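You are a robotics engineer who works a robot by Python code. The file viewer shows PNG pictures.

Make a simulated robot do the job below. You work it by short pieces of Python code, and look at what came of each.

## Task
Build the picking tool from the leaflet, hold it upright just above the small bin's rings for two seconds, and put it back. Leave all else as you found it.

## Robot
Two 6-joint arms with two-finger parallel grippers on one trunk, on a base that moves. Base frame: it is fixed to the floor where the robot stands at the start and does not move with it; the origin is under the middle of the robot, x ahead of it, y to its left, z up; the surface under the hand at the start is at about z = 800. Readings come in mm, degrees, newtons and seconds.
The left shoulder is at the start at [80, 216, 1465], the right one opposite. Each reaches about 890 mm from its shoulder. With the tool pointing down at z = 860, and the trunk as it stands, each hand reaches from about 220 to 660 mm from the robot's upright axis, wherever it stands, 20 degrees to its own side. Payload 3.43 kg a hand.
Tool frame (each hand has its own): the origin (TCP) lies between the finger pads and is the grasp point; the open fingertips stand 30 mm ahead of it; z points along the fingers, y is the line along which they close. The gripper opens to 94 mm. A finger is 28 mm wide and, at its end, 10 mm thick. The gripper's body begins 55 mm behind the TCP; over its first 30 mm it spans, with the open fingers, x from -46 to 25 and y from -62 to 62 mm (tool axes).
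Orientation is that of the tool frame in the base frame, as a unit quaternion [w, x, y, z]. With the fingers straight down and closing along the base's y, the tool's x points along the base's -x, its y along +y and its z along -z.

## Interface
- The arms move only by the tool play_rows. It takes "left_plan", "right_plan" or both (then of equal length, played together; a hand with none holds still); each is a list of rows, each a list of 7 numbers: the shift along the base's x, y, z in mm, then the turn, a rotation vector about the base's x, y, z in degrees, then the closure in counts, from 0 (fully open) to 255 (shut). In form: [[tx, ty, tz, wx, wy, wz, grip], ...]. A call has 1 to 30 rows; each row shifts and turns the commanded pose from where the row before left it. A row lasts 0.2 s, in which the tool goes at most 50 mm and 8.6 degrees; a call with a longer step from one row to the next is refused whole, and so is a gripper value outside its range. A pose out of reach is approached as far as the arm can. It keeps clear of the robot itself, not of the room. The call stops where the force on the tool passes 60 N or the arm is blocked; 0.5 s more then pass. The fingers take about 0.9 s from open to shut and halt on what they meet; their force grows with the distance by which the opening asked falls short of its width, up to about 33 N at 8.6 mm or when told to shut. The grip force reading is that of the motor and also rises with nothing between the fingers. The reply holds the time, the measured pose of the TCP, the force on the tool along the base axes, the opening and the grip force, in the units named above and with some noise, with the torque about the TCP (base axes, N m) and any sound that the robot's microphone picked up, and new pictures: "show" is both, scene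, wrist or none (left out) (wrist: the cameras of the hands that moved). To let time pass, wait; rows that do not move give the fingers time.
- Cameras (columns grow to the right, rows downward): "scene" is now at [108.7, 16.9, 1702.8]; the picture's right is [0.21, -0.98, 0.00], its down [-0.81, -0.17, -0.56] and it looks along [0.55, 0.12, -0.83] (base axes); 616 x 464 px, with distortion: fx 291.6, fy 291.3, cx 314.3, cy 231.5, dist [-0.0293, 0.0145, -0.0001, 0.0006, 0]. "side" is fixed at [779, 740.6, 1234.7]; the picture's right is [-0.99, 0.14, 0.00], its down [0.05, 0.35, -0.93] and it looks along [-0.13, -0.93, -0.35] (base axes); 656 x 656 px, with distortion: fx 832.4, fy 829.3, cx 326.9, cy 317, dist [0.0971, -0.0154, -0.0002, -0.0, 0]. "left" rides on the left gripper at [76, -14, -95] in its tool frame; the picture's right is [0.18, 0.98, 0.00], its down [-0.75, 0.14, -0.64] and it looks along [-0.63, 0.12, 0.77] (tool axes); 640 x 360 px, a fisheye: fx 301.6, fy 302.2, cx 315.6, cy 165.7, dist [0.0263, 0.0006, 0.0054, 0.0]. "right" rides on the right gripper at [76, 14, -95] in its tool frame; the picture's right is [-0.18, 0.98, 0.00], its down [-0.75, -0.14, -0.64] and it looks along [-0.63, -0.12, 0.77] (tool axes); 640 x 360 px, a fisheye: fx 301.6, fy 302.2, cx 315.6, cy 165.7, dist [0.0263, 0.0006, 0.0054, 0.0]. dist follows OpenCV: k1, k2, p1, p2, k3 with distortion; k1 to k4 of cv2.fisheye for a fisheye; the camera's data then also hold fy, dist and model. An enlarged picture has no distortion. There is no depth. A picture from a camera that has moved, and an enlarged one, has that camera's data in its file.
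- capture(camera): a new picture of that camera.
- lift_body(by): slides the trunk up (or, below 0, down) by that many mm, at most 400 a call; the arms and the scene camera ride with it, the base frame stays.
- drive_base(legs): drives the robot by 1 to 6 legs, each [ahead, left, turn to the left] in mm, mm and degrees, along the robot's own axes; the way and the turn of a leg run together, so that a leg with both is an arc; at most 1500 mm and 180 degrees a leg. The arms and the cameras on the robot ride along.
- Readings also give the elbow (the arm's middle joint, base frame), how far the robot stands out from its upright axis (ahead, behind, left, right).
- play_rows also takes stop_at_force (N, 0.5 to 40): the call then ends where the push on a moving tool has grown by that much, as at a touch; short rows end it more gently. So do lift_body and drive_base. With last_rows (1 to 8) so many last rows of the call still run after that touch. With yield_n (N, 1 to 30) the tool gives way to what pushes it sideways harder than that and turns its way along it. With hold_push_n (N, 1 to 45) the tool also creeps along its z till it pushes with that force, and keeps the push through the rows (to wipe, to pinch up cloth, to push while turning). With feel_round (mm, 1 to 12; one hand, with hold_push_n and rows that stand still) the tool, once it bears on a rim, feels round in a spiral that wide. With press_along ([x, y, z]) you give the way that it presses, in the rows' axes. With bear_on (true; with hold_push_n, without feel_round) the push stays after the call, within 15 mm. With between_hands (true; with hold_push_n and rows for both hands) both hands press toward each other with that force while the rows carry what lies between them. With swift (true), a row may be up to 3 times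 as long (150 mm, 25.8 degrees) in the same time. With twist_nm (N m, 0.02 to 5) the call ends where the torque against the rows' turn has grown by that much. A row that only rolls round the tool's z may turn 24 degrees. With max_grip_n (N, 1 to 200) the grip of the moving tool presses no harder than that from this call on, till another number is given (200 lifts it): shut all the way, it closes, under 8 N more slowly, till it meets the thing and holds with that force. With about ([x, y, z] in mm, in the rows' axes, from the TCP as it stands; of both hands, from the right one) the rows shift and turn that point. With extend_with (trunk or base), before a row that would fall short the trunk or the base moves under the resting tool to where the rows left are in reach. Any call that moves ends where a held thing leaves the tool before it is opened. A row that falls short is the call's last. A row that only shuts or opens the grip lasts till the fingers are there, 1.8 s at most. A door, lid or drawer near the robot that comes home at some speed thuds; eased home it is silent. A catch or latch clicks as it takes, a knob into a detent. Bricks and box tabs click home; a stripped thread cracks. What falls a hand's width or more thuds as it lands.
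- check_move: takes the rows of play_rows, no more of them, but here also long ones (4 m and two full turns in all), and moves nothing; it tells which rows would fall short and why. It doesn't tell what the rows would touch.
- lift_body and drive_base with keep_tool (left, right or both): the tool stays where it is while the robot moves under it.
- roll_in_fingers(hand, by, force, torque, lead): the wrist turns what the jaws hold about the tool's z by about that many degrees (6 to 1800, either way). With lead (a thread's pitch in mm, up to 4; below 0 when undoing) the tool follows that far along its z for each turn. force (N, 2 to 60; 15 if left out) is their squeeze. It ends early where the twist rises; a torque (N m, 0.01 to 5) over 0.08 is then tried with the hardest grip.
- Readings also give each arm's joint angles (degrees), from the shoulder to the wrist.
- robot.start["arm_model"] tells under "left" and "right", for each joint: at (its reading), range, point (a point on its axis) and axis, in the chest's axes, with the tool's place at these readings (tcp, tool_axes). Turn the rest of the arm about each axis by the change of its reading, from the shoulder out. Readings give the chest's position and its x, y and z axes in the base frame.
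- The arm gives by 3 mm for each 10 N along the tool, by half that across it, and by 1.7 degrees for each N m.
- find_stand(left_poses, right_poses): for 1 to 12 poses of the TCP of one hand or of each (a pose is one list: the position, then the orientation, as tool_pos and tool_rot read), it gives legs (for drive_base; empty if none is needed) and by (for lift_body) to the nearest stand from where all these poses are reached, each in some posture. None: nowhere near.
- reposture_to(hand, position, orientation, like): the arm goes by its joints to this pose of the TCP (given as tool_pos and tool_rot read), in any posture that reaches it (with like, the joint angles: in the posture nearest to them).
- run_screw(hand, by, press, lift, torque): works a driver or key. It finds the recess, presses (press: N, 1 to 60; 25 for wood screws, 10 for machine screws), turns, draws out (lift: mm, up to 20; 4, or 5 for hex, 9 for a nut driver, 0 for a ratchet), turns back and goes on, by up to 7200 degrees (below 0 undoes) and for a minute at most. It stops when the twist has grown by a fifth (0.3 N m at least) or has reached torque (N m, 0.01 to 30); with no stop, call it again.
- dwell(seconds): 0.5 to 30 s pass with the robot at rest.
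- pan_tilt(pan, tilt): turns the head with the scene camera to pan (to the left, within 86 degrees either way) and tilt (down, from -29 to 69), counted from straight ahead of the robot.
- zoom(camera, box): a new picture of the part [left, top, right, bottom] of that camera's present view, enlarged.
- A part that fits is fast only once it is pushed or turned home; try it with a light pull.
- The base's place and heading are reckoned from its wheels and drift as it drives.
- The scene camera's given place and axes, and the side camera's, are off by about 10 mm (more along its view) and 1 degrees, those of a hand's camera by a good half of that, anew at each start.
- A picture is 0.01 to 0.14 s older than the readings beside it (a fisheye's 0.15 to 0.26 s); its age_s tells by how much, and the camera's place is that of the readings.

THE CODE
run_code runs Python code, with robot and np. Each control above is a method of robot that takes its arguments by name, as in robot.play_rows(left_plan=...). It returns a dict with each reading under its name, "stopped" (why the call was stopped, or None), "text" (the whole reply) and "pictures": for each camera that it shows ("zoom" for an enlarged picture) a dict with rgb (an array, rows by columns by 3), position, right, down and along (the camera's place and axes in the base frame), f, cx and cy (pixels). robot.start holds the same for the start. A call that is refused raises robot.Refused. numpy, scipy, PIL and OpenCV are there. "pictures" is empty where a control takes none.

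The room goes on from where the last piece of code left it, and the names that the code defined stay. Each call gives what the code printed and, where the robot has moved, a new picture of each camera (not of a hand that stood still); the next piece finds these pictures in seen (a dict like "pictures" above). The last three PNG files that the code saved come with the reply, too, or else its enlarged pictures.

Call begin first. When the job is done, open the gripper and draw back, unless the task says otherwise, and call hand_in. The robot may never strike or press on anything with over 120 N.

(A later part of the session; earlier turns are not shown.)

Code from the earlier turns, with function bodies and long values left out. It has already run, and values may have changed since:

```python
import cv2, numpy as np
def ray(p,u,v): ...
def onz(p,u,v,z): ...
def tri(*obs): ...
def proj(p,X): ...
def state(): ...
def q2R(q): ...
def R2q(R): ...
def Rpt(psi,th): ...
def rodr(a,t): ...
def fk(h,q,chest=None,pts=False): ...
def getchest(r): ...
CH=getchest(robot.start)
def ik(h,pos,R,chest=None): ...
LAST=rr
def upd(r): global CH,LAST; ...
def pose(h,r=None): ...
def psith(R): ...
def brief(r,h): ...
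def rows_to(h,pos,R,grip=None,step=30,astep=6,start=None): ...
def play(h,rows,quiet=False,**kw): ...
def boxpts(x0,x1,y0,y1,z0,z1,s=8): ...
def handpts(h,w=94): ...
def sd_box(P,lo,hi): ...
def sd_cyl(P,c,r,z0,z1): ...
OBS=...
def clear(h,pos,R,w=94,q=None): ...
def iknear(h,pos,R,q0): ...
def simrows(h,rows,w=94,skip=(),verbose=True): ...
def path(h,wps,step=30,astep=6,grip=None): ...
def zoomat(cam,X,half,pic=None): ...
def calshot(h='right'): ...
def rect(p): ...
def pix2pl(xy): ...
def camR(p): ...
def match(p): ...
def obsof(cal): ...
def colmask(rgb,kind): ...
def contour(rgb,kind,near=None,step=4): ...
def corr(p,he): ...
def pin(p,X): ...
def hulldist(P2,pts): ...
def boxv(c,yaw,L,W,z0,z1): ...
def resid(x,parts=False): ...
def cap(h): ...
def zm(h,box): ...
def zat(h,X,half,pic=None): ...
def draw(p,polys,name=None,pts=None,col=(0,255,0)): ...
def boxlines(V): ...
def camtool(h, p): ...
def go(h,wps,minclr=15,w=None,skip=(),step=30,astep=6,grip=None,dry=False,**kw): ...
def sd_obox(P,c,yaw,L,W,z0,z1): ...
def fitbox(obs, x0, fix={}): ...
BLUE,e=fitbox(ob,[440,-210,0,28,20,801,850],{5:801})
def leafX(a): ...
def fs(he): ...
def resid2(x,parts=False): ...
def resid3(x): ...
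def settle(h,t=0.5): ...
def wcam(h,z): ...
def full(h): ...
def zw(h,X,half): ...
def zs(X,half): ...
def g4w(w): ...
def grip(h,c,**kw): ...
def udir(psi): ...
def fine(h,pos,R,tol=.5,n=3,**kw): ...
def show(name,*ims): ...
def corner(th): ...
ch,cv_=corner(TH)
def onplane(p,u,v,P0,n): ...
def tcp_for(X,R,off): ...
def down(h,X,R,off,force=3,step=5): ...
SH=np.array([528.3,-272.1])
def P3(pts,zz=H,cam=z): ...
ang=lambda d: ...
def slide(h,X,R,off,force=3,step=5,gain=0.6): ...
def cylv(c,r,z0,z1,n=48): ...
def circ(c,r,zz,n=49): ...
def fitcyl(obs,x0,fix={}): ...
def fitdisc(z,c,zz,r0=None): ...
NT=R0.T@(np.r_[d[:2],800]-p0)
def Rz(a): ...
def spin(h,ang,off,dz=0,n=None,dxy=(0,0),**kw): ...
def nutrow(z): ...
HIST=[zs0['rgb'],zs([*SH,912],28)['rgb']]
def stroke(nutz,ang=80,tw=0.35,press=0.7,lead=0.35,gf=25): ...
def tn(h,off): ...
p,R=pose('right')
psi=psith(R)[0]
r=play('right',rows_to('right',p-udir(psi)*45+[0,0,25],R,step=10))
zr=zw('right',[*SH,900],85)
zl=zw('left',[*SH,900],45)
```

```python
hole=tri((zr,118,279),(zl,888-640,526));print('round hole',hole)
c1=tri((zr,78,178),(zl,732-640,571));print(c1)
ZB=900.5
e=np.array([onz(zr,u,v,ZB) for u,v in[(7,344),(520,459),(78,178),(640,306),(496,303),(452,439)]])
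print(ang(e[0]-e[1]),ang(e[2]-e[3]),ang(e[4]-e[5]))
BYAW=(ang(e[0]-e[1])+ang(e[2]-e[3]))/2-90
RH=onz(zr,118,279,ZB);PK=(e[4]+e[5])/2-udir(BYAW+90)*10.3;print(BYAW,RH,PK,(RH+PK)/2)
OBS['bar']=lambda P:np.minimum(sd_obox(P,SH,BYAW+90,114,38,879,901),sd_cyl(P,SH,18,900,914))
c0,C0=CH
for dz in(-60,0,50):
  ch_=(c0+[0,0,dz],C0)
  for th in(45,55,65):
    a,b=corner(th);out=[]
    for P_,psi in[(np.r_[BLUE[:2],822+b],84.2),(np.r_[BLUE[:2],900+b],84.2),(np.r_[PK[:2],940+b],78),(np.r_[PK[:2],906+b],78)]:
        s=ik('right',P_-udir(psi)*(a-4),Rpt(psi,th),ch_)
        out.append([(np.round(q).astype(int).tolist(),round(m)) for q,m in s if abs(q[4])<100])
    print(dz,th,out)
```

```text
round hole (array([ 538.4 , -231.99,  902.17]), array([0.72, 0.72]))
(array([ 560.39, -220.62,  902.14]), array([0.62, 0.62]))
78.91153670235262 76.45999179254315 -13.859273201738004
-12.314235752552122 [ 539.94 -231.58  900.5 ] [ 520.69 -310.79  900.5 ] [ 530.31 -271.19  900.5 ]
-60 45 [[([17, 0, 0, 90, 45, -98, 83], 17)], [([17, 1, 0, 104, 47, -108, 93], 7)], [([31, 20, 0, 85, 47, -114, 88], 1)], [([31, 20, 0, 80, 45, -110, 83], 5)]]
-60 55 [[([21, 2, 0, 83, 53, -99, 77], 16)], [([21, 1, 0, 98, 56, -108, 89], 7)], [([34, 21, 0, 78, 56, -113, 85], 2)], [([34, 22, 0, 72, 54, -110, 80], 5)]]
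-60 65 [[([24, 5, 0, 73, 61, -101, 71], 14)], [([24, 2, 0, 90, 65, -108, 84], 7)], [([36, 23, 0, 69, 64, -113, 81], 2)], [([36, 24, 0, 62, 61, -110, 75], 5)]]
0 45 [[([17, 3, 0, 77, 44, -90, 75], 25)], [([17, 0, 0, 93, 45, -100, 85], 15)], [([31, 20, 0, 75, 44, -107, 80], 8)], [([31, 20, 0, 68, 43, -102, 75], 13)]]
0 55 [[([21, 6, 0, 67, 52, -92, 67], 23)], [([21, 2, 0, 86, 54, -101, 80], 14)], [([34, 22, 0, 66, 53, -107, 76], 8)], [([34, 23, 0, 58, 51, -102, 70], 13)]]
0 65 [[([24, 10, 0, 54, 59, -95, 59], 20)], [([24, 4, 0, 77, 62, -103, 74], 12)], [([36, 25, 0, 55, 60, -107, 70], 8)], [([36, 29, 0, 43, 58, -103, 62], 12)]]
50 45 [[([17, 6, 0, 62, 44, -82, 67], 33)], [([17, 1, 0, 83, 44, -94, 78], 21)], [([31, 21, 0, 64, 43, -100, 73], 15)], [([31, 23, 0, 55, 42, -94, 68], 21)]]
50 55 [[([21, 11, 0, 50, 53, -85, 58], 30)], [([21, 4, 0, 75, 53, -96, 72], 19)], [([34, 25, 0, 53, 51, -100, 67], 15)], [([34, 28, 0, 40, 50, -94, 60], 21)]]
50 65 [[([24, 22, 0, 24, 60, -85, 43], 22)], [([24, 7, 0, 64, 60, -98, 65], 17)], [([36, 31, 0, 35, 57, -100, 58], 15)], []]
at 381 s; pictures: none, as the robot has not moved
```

```python
psi=BLUE[2]+90;Rb=Rpt(psi,55)
PB=np.r_[BLUE[:2],822+cv_]-udir(psi)*(ch-4)
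r=go('right',[([440,-275,965],Rpt(45,55)),([425,-210,950],Rpt(75,55)),(PB+[-3,-20,55],Rb)],minclr=14,step=15,astep=4)
if r:
    p,R=settle('right');z=zw('right',[*BLUE[:2],830],60)
    b,e=fitbox([(z,contour(z['rgb'],'blue',np.array([320,320])))],BLUE,{3:25.6,4:19.8,5:800,6:849});print(b,e)
    show('a.png',draw(z,boxlines(boxv(b[:2],*b[2:]))))
```

```text
sim: margin 13 err 0.0 maxdq 5 endq [  24    3    0   80   52 -101   74] [(('body', 'bar'), 19), (('fing', 'shaft'), 24), (('fing', 'blue'), 28), (('body', 'stand'), 28)]
t=385.3 right pos [ 431.2 -199.9  904.5] psi,th,roll [84.05 55.2   0.  ] F [-0.4, -0.1, 0.0] T [0.0, -0.01, -0.01] w 54.8 gf 0.1 q [24.4, 3.0, 0.0, 80.4, 52.6, -101.2, 73.8] stop: None
[ 438.38 -165.8    -6.69   25.6    19.8   800.    849.  ] 0.1159952581358063
at 386 s; pictures: scene, right, side, a.png
```

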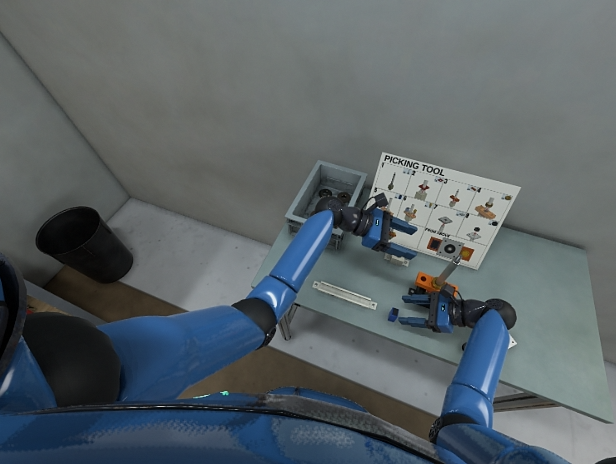

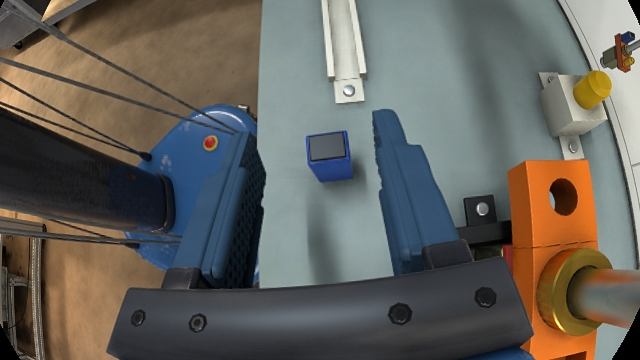

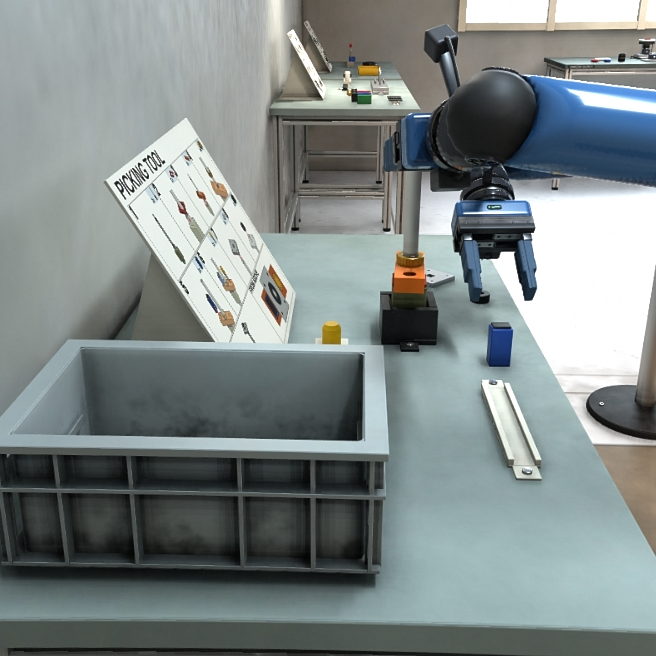

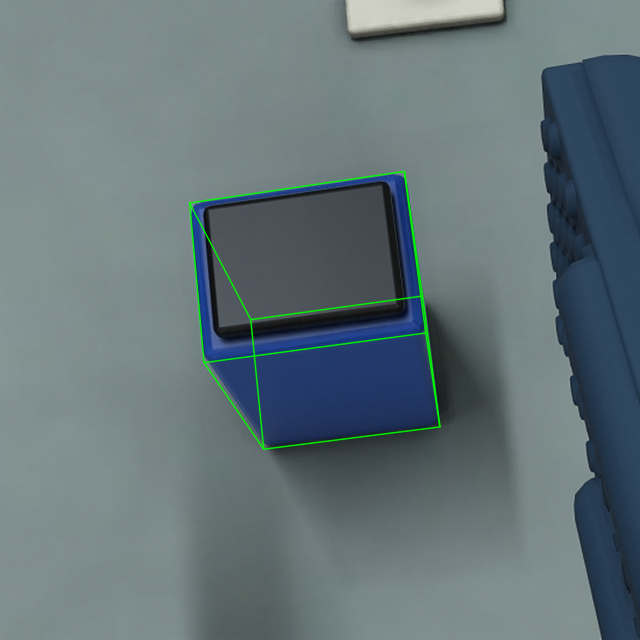

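```python
BLUE=np.array([438,-166.2,-6.4,25.6,19.8,800,849]);psi=BLUE[2]+90;Rb=Rpt(psi,55)
PB=np.r_[BLUE[:2],823+cv_]-udir(psi)*(ch-4)
r=go('right',[(PB+[0,0,35],Rb),(PB,Rb)],minclr=6,step=5,stop_at_force=4)
if r:
    p,R=settle('right');z=zw('right',[*BLUE[:2],840],70)
    b,e=fitbox([(z,contour(z['rgb'],'blue',np.array([320,320])))],BLUE,{3:25.6,4:19.8,5:800,6:849});print(b,e,R.T@(np.r_[b[:2],823]-p),p-PB)
    show('a.png',draw(z,boxlines(boxv(b[:2],*b[2:]))),zs([450,-190,850],70))
```

```text
sim: margin 15 err 0.0 maxdq 1 endq [ 21   5   0  68  52 -92  68] [(('body', 'stand'), 5), (('fing', 'blue'), 14), (('body', 'bar'), 19), (('back', 'stand'), 21)]
NOT MOVED
at 386 s; pictures: scene, side
```

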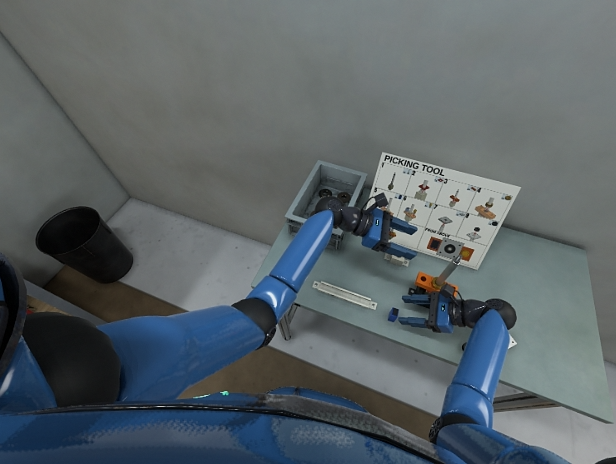

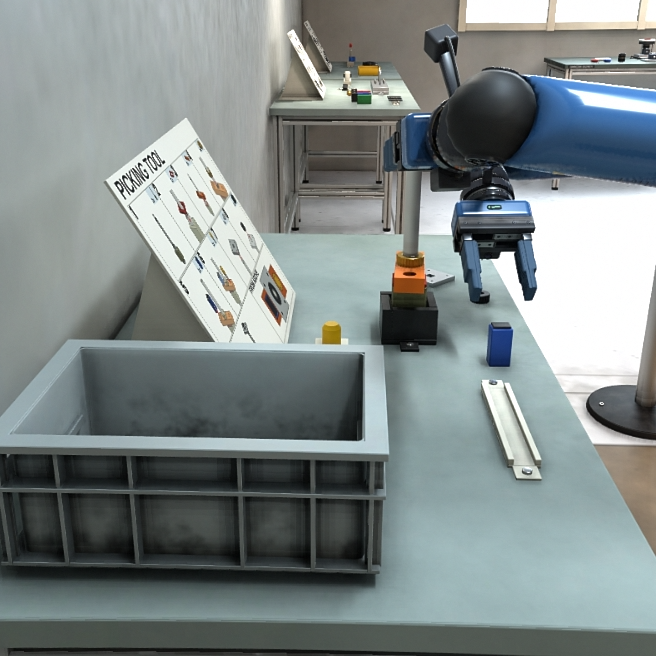

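```python
def handpts(h,w=94):
    cy=14 if h=='right' else -14
    return {'fing':np.vstack([boxpts(-14,14,w/2,w/2+11,-5,30,5),boxpts(-14,14,-w/2-11,-w/2,-5,30,5),boxpts(-14,14,w/2,w/2+16,-55,-5,6),boxpts(-14,14,-w/2-16,-w/2,-55,-5,6)]),
       'body':np.vstack([boxpts(-27,25,-62,62,-105,-55),boxpts(-47,-25,-20,20,-102,-56,6)]),
       'back':np.vstack([boxpts(-45,42,-45,45,-150,-105,10),boxpts(-45,45,-45,45,-250,-150,12)]),
       'cam':np.vstack([boxpts(68,102,cy-16,cy+16,-128,-92,6),boxpts(30,80,cy-15,cy+15,-135,-115,6)])}
r=go('right',[(PB+[0,0,35],Rb),(PB,Rb)],minclr=6,step=5,stop_at_force=4)
if r:
    p,R=settle('right');z=zw('right',[*BLUE[:2],840],70)
    b,e=fitbox([(z,contour(z['rgb'],'blue',np.array([320,320])))],BLUE,{3:25.6,4:19.8,5:800,6:849});print(b,e,R.T@(np.r_[b[:2],823]-p),p-PB)
    show('a.png',draw(z,boxlines(boxv(b[:2],*b[2:]))),zs([450,-190,850],70))
```

```text
sim: margin 15 err 0.0 maxdq 1 endq [ 21   5   0  68  52 -92  68] [(('body', 'stand'), 8), (('fing', 'blue'), 14), (('body', 'bar'), 18), (('fing', 'table'), 23)]
t=388.8 right pos [ 437.8 -177.7  850.8] psi,th,roll [83.51 54.91  0.01] F [0.1, -0.8, -0.1] T [-0.03, -0.01, 0.05] w 54.8 gf 0.1 q [20.9, 4.8, 0.0, 68.4, 52.4, -91.7, 68.0] stop: None
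[ 439.15 -166.12   -6.6    25.6    19.8   800.    849.  ] 0.2504524941060674 [-15.84   0.25  25.9 ] [ 0.95  0.62 -0.81]
at 389 s; pictures: scene, right, side, a.png
```

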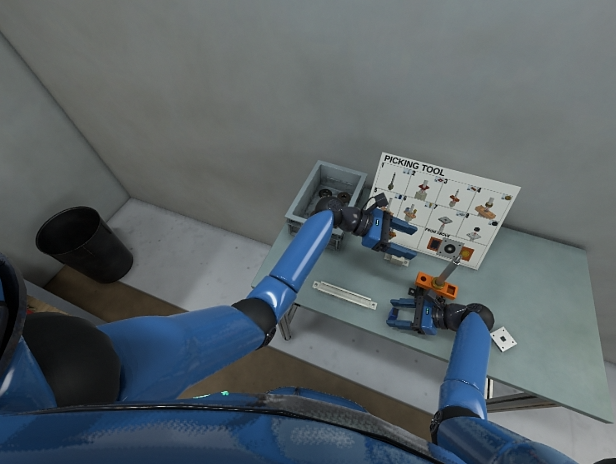

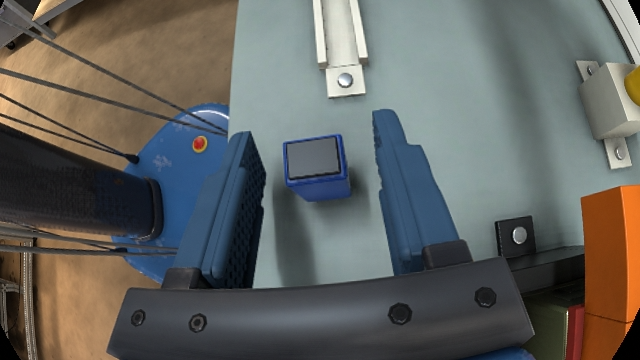

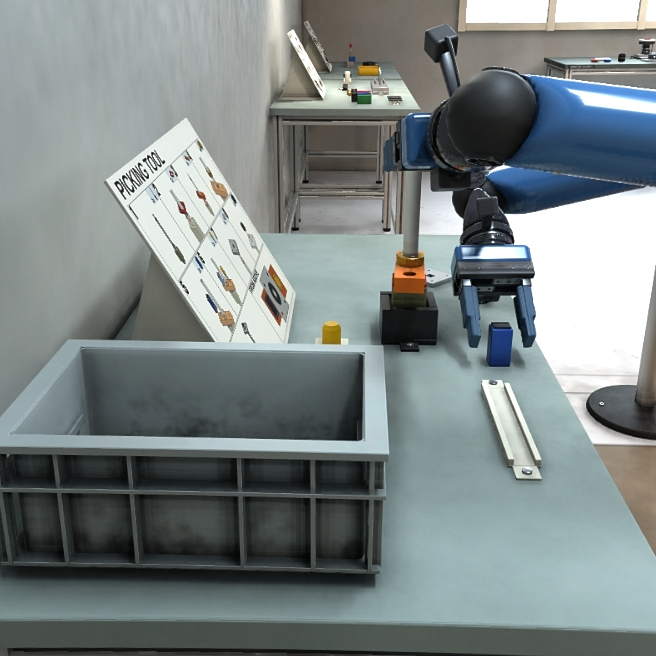

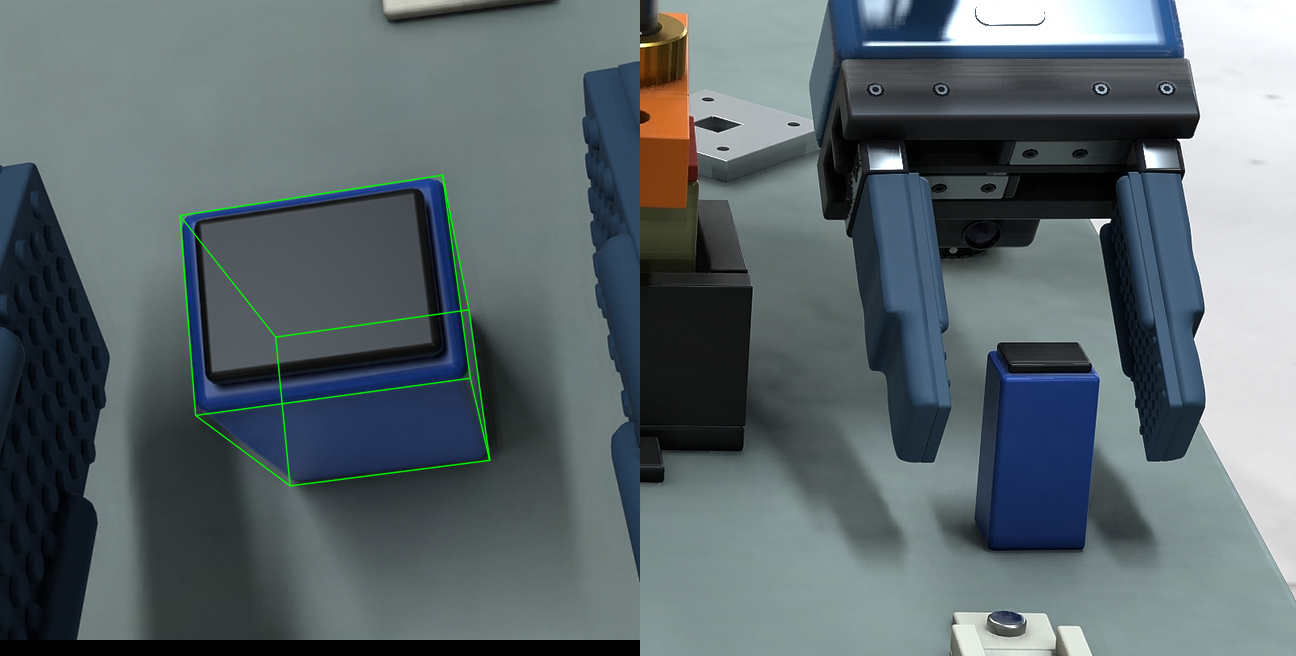

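```python
r=grip('right',255,max_grip_n=7)
r=grip('right',255,max_grip_n=200)
p0,R0=settle('right');z0=zw('right',[*BLUE[:2],840],70)
cb=contour(z0['rgb'],'blue',np.array([320,320]))
r=play('right',[[0,0,2,0,0,0,255]]*2+[[0,0,10,0,0,0,255]]*5)
p,R=settle('right');z=zw('right',p+R@(R0.T@(np.r_[BLUE[:2],840]-p0)),70)
zb=zs(p+R@(R0.T@(np.r_[BLUE[:2],825]-p0)),45)
show('a.png',z0,z,zb)
```

```text
t=392.0 right pos [ 437.6 -177.6  851. ] psi,th,roll [83.69 54.79 -0.16] F [0.1, 0.0, 2.9] T [-0.02, 0.05, -0.02] w 26.0 gf 5.7 q [20.9, 4.9, 0.0, 68.4, 52.3, -91.8, 68.2] stop: None
t=392.7 right pos [ 437.7 -177.6  851. ] psi,th,roll [83.8 54.9 -0.2] F [0.0, 0.0, 1.0] T [0.03, 0.02, 0.02] w 25.2 gf 31.6 q [20.9, 4.9, 0.0, 68.3, 52.3, -91.8, 68.2] stop: None
t=395.1 right pos [ 436.4 -176.5  903.8] psi,th,roll [83.62 54.83 -0.2 ] F [0.8, 0.2, -0.9] T [-0.03, 0.0, -0.01] w 25.0 gf 31.1 q [20.5, 2.0, 0.0, 81.7, 53.1, -97.9, 76.8] stop: None
at 396 s; pictures: scene, right, side, a.png
```

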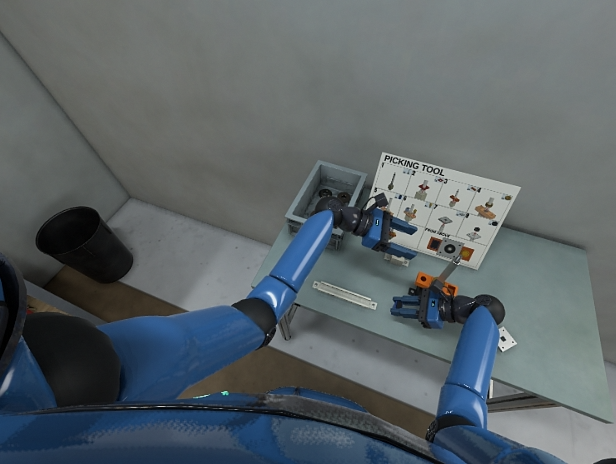

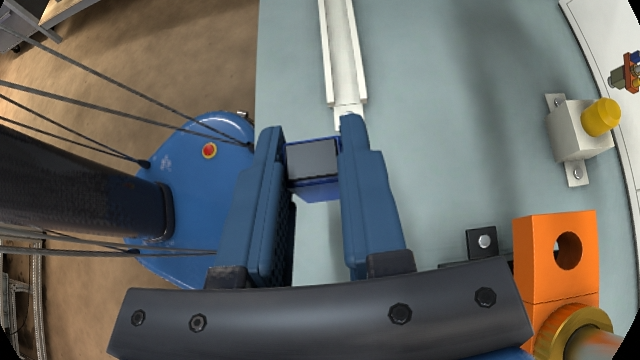

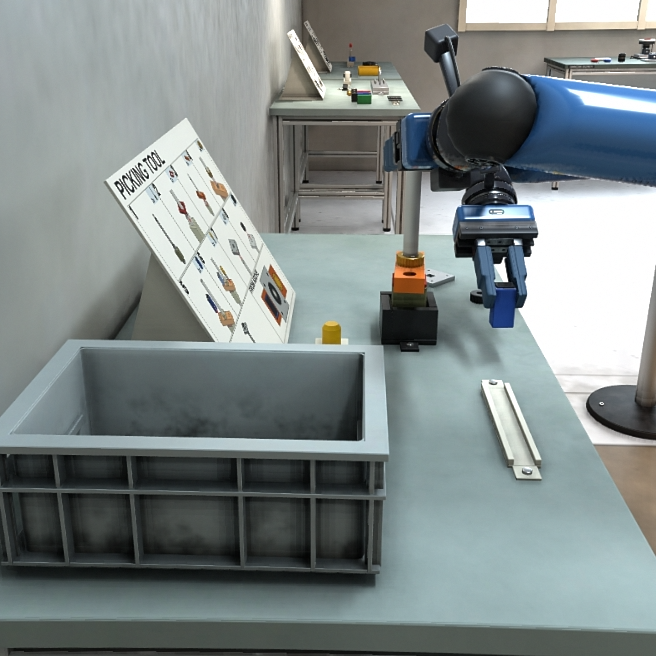

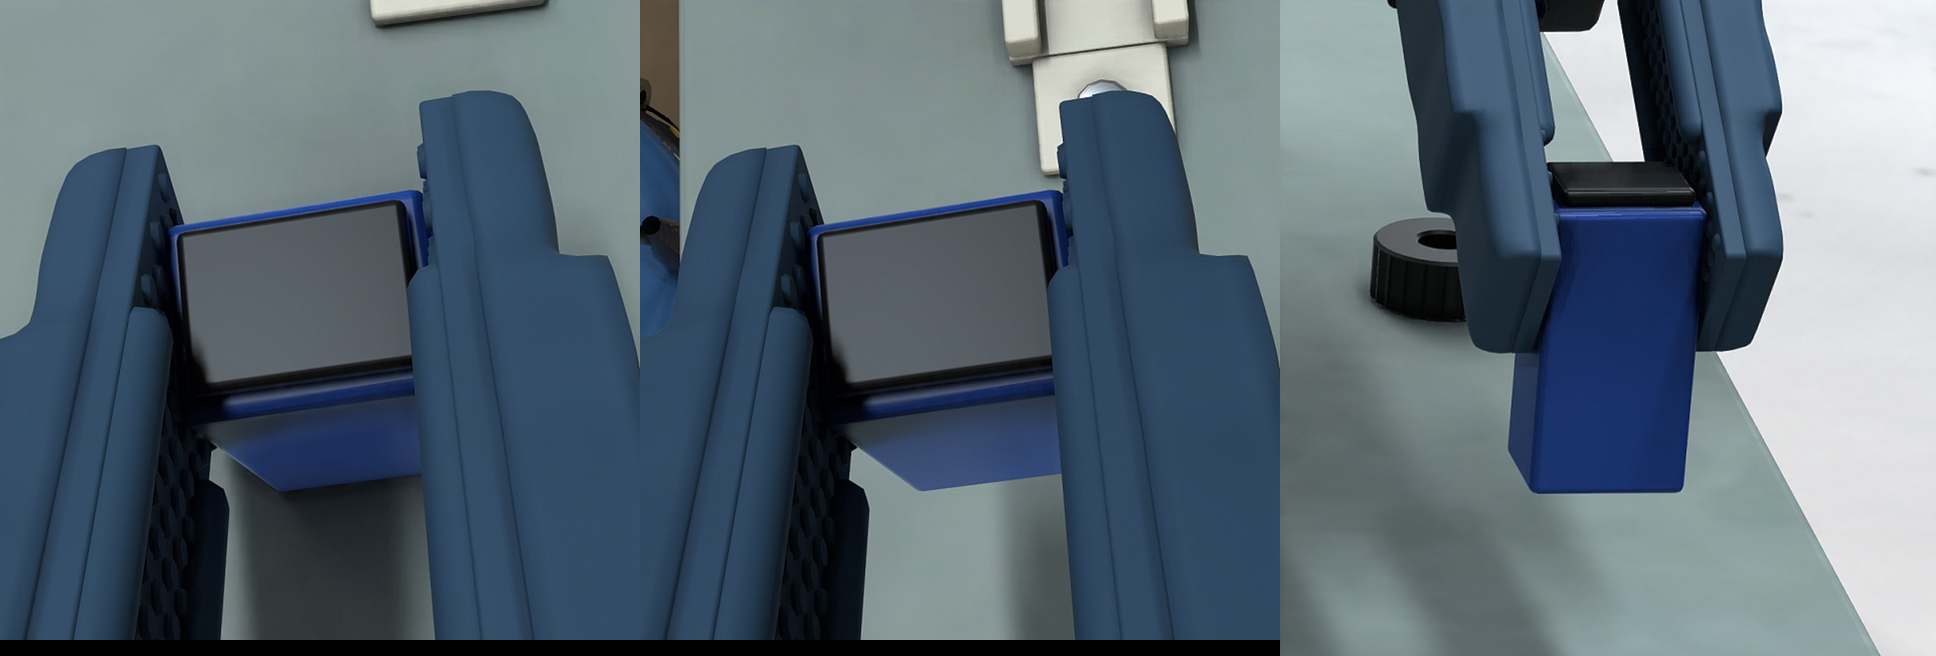

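```python
u_=udir(psith(R0)[0]);v_=np.array([u_[1],-u_[0],0])
for nm,pt,zz in[('bot near-left',(280,492),800.3),('bot near',(420,474),800.3),('top far-left',(171,227),848.5),('top far-right',(420,190),848.5),('cap fl',(177,236),851),('cap fr',(402,200),851),('cap nl',(196,394),851)]:
    d=onz(z0,*pt,zz)-p0;print(nm,round(d@u_,2),round(d@v_,2))
near=np.mean([(onz(z0,*pt,800.3)-p0)@u_ for pt in[(280,492),(420,474)]])
LT=R0.T@(u_*(near+10)+[0,0,800-p0[2]]);print(LT)
Rp=Rz(BYAW+90-psith(R0)[0])@R0;Rb0=R0.copy()
OBS.pop('blue')
r=go('right',[([432,-200,985],R0),([440,-335,985],Rp),(tcp_for([*PK[:2],930],Rp,LT)-udir(78)*15,Rp),(tcp_for([*PK[:2],922],Rp,LT),Rp)],minclr=8,step=15,astep=3)
if r:
    p,R=settle('right');X=p+R@LT;print(X,psith(R));z=zw('right',X,70);settle('left')
    show('a.png',draw(z,boxlines(boxv(X[:2],psith(R)[0]-90,26,20,900.5,X[2]))),zw('left',[*PK[:2],915],35))
```

```text
bot near-left 1.94 -12.28
bot near 1.89 5.79
top far-left 21.59 -12.27
top far-right 21.36 12.18
cap fl 19.64 -11.17
cap fr 19.7 10.47
cap nl 4.07 -10.64
[-35.22   0.21  39.37]
  sim: margin -2 err 0.0 maxdq 3 endq [  34   22    0   68   53 -107   77] [(('fing', 'shaft'), 12), (('body', 'shaft'), 27), (('body', 'bar'), 29), (('fing', 'bar'), 36)]
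check: right hand would fall short: row 2 (row 2: joint 5 at its end (1 is at the shoulder); short by 46.0 mm and 2.0 degrees; another posture of the arm reaches the last pose; with extend_with the robot looks for a place from which the rows are in reach)
NOT MOVED
at 396 s; pictures: scene, side
```

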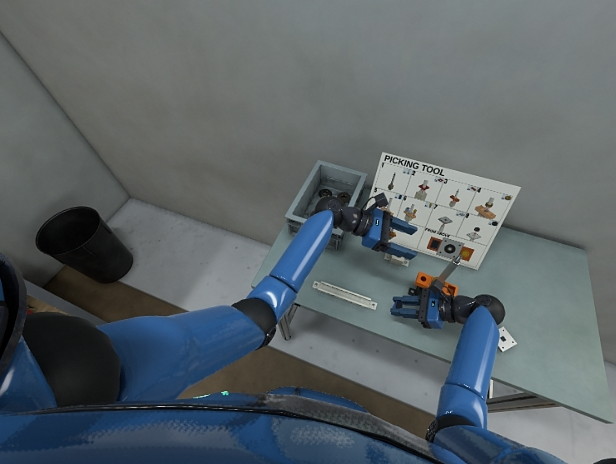

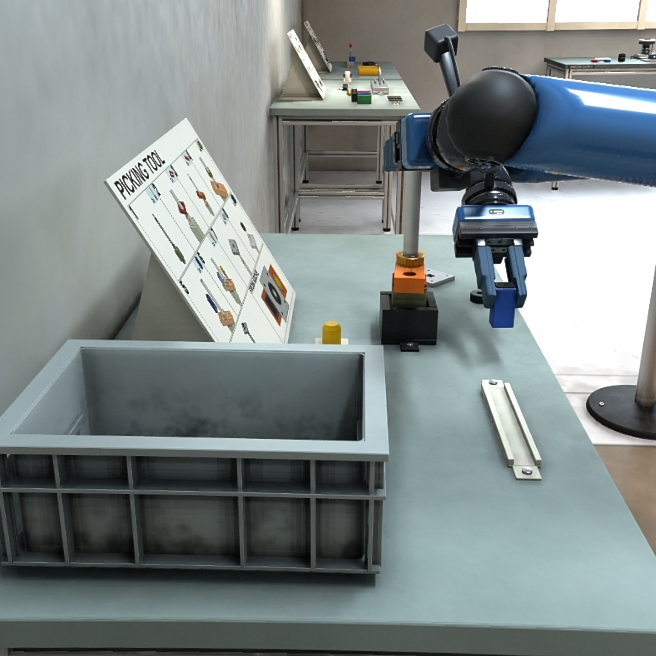

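```python
LT=R0.T@(u_*(11.75)+[0,0,800-p0[2]])
Rm_=Rz(-24)@R0
r=go('right',[([432,-200,970],Rz(-8)@R0),([440,-325,975],Rm_),(tcp_for([*PK[:2],925],Rp,LT)-udir(78)*12,Rp),(tcp_for([*PK[:2],920],Rp,LT),Rp)],minclr=8,step=15,astep=3)
if r:
    p,R=settle('right');X=p+R@LT;print(X,psith(R));z=zw('right',X,70);settle('left')
    show('a.png',draw(z,boxlines(boxv(X[:2],psith(R)[0]-90,26,20,900.5,X[2]))),zw('left',[*PK[:2],915],35))
```

```text
sim: margin 7 err 0.0 maxdq 5 endq [  34   22    0   67   53 -107   77] [(('fing', 'shaft'), 12), (('body', 'bar'), 30), (('body', 'shaft'), 32), (('fing', 'bar'), 34)]
t=400.2 right pos [ 516.6 -323.2  972.7] psi,th,roll [77.62 54.78  0.08] F [0.0, -0.7, -1.0] T [-0.01, -0.02, 0.0] w 25.0 gf 30.9 q [34.1, 21.4, 0.0, 68.1, 52.7, -107.1, 76.6] stop: None
[ 519.57 -312.59  920.49] [77.49 54.72  0.1 ]
at 401 s; pictures: scene, right, side, a.png
```

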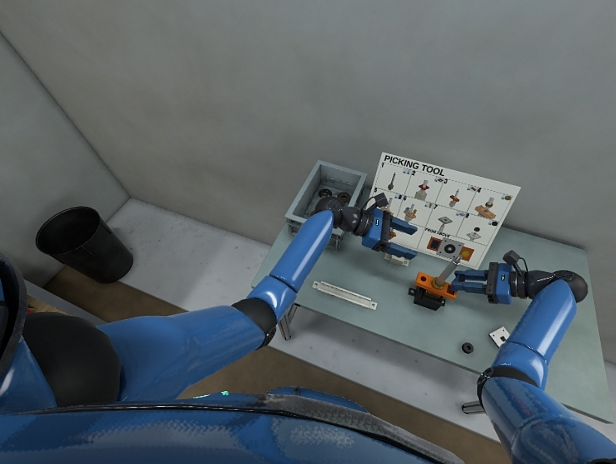

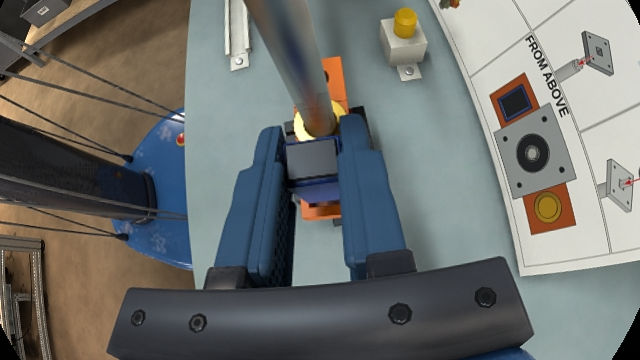

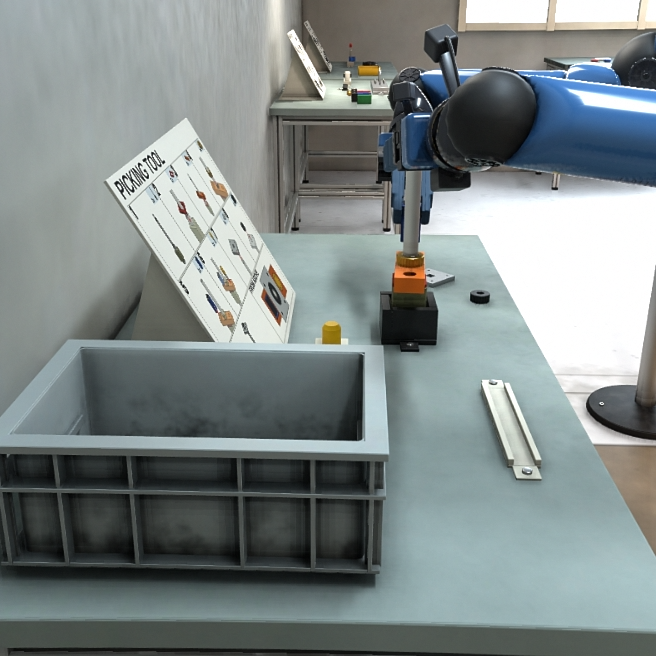

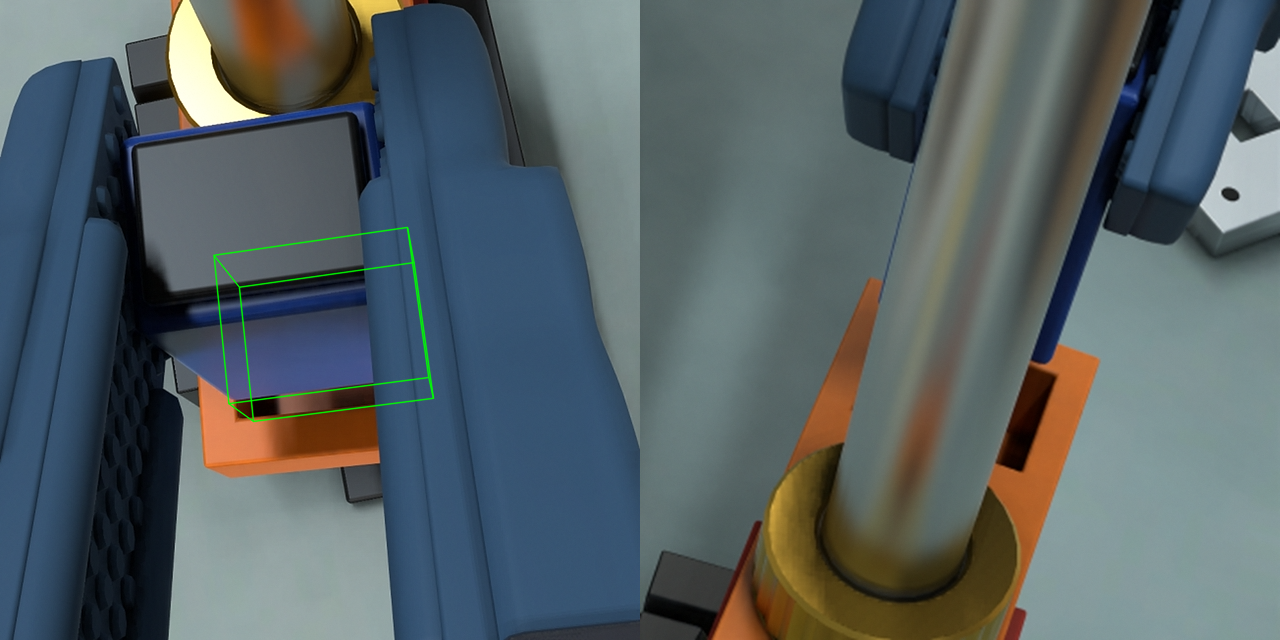

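```python
z=zw('right',X-udir(77.5)*10-[0,0,15],30)
show('a.png',z)
```

```text
at 401 s; pictures: a.png
```

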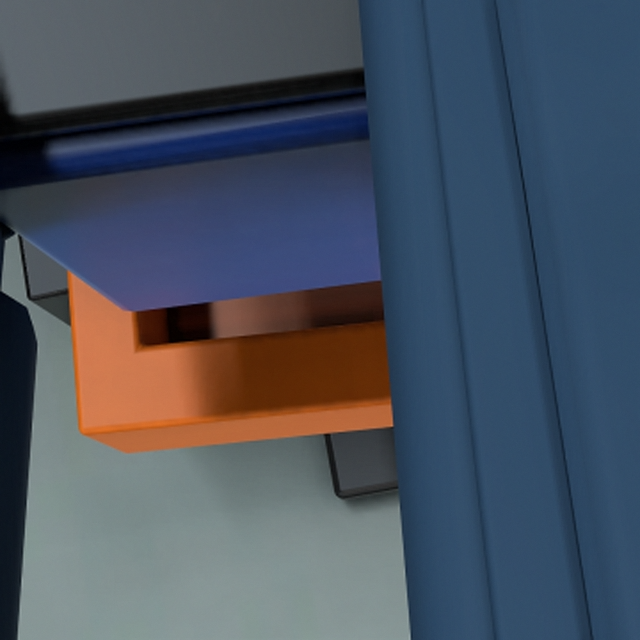

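```python
ZB=900.3
a=onz(z,135,350,ZB);b=onz(z,384,321,ZB);c=onz(z,79,432,ZB);d=onz(z,392,398,ZB);e=onz(z,131,311,X[2]+.3);f=onz(z,380,281,X[2]+.3)
print('pocket edge yaw',ang(b-a),'bar edge',ang(d-c),'block edge',ang(f-e),'hand',psith(R)[0]-90)
yw=(ang(b-a)+ang(d-c))/2
pc=a+udir(yw)*13.35+udir(yw+90)*10.3;print(pc,X,pc-X,'bar-based',c+udir(yw)*19+udir(yw+90)*16.3)
dd=pc-X;dy=yw-ang(f-e)
r=play('right',[[float(dd[0])/4,float(dd[1])/4,-16.5/4,0,0,float(dy)/4,255]]*4,about=[float(v) for v in R@LT],stop_at_force=3)
p,R=settle('right');X=p+R@LT;print(X,psith(R));z=zw('right',X-udir(77.5)*10,30)
settle('left');zl=zw('left',[*PK[:2],905],25)
show('a.png',z,zl)
```

```text
pocket edge yaw -13.196141631066599 bar edge -13.414988269298252 block edge -13.084404556461482 hand -12.509375465867606
[ 517.89 -311.79  900.3 ] [ 519.57 -312.59  920.49] [ -1.69   0.81 -20.19] bar-based [ 518.47 -311.88  900.3 ]
t=402.5 right pos [ 514.  -323.4  955.8] psi,th,roll [77.44 54.71  0.08] F [-0.3, -0.2, 0.3] T [0.0, -0.02, 0.04] w 25.0 gf 31.3 q [34.3, 21.4, 0.0, 65.1, 52.0, -105.5, 74.1] stop: None
[ 518.01 -312.44  905.12] [77.49 54.77  0.11]
at 404 s; pictures: scene, right, side, a.png
```

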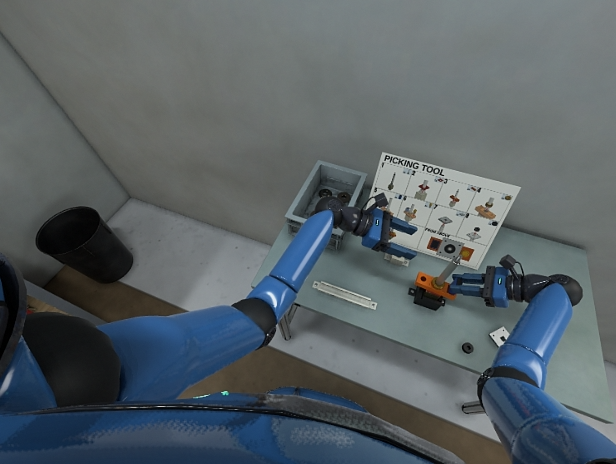

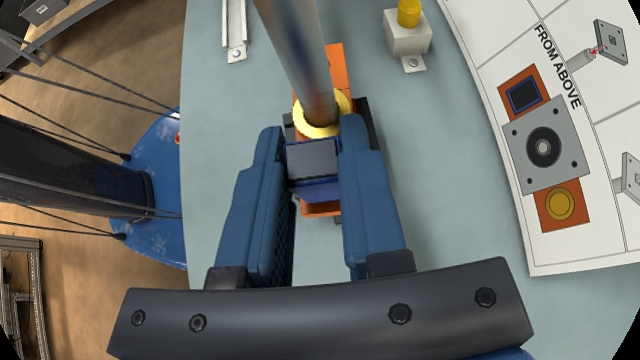

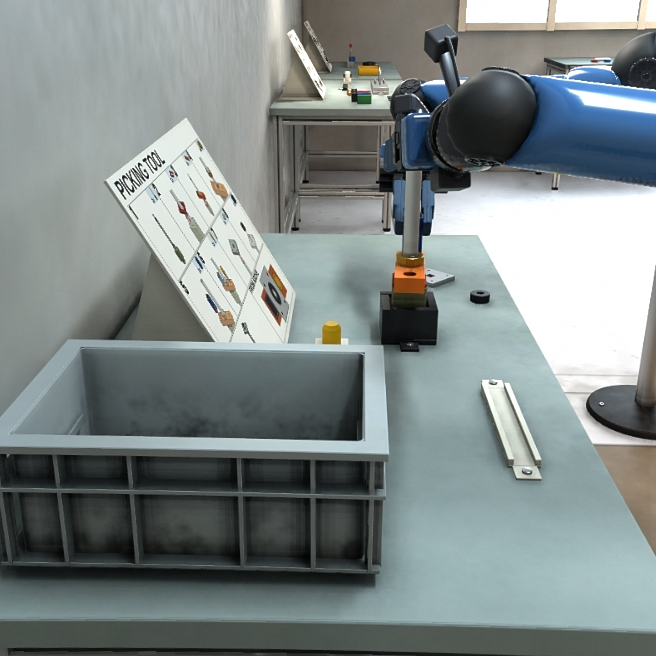

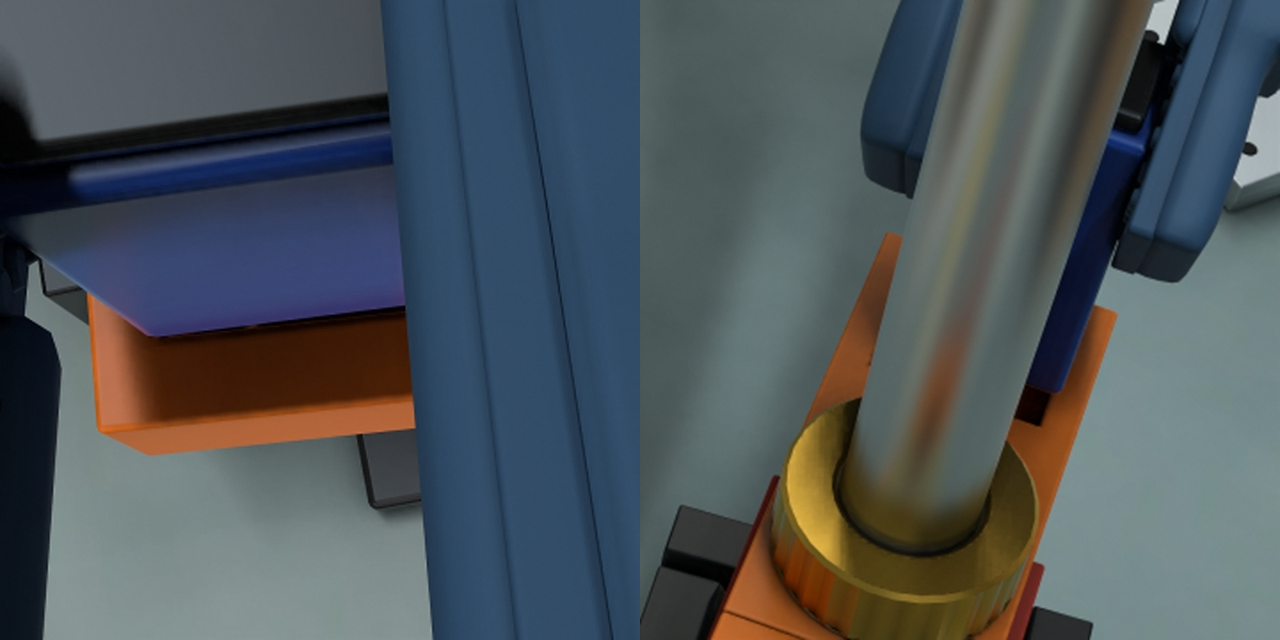

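```python
a=onz(z,160,338,ZB);b=onz(z,404,311,ZB);c=onz(z,99,431,ZB);d=onz(z,413,398,ZB)
yw=(ang(b-a)+ang(d-c))/2
pc=a+udir(yw)*13.35+udir(yw+90)*10.3;pc2=c+udir(yw)*18.6+udir(yw+90)*16.4;print(yw,pc,pc2,X)
dd=(pc+pc2)/2-X;print(dd)
r=play('right',[[float(dd[0])/2,float(dd[1])/2,-1,0,0,0,255]]*2,quiet=True)
r=play('right',[[0,0,-1,0,0,0,255]]*9,stop_at_force=3)
p,R=settle('right');X=p+R@LT;print(X,psith(R),LAST['right_wrist_force'],tn('right',LT));z=zw('right',X-udir(77.5)*10,30)
settle('left');zl=zw('left',[*PK[:2],905],25)
show('a.png',z,zl)
```

```text
-13.662193074795262 [ 519.25 -311.75  900.3 ] [ 519.39 -311.98  900.3 ] [ 518.01 -312.44  905.12]
[ 1.31  0.57 -4.82]
t=406.0 right pos [ 517.3 -323.5  950.6] psi,th,roll [77.44 54.71  0.08] F [-0.4, 0.5, -0.9] T [-0.04, 0.01, 0.02] w 25.0 gf 30.7 q [34.0, 22.0, 0.0, 63.1, 51.7, -104.4, 73.2] stop: stopped in row 6 (right hand): the force on the tool changed by as much as was asked; the commanded pose now lies on the row's line, as far along as the tool got
   > stopped in row 6 (right hand): the force on the tool changed by as much as was asked; the commanded pose now lies on the row's line, as far along as the tool got
[ 520.72 -311.57  899.06] [77.47 54.74  0.01] [-0.8, -0.1, -0.8] [ 0.01 -0.01  0.01]
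at 407 s; pictures: scene, right, side, a.png
```

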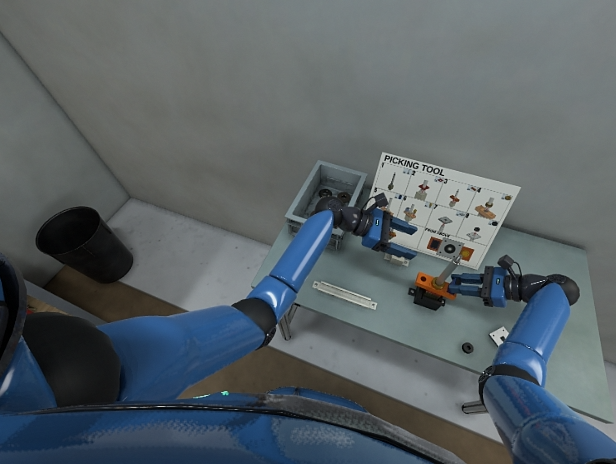

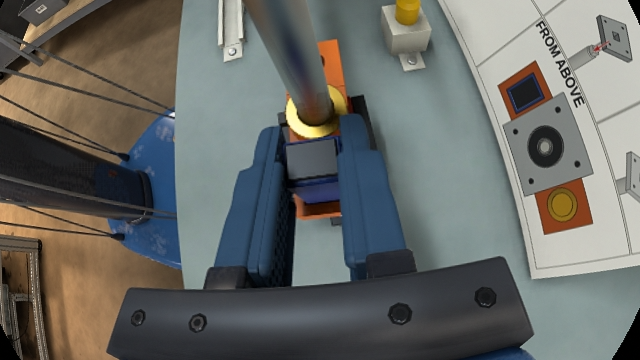

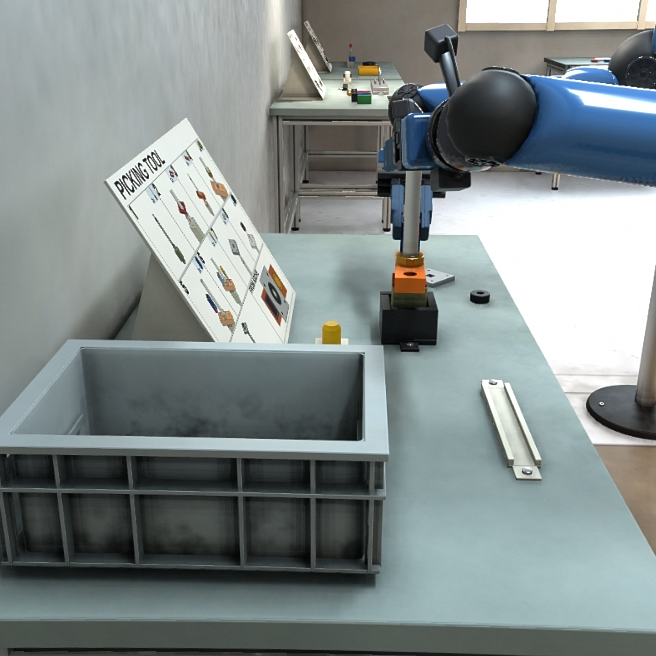

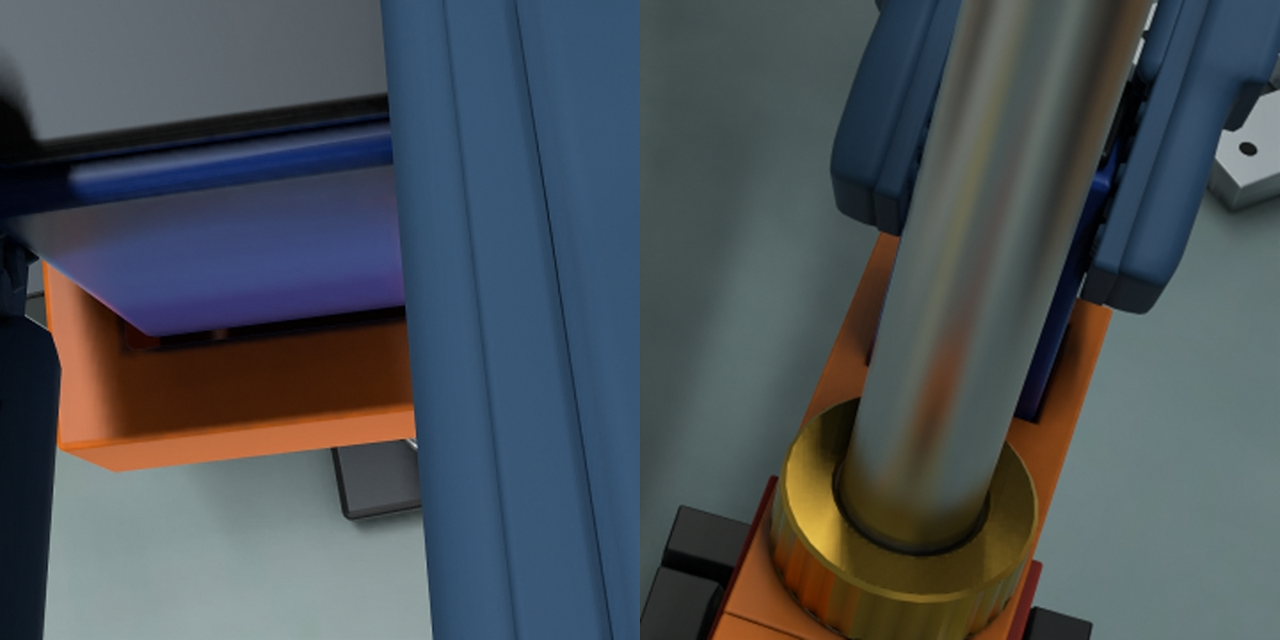

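```python
dd=-udir(-13.5)*0.9-udir(76.5)*0.5
r=play('right',[[0,0,.8,0,0,0,255],[float(dd[0]),float(dd[1]),0,0,0,-0.4,255]],about=[float(v) for v in R@LT],quiet=True)
r=play('right',[[0,0,-.8,0,0,0,255]]*9,stop_at_force=4)
p,R=settle('right');X=p+R@LT;print(X,psith(R),LAST['right_wrist_force'],tn('right',LT));z=zw('right',X-udir(77.5)*10,30)
settle('left');zl=zw('left',[*PK[:2],905],25)
show('a.png',z,zl)
```

```text
t=409.7 right pos [ 517.1 -322.9  946.2] psi,th,roll [77.   54.74  0.04] F [-0.1, -0.5, -2.1] T [0.0, -0.01, -0.03] w 25.0 gf 30.9 q [34.1, 21.7, 0.0, 63.0, 51.7, -103.8, 73.0] stop: stopped in row 8 (right hand): the force on the tool changed by as much as was asked; the commanded pose now lies on the row's line, as far along as the tool got
   > stopped in row 8 (right hand): the force on the tool changed by as much as was asked; the commanded pose now lies on the row's line, as far along as the tool got
[ 519.79 -311.48  895.48] [76.87 54.61  0.18] [1.4, -1.4, -0.8] [ 0.   -0.    0.01]
at 411 s; pictures: scene, right, side, a.png
```

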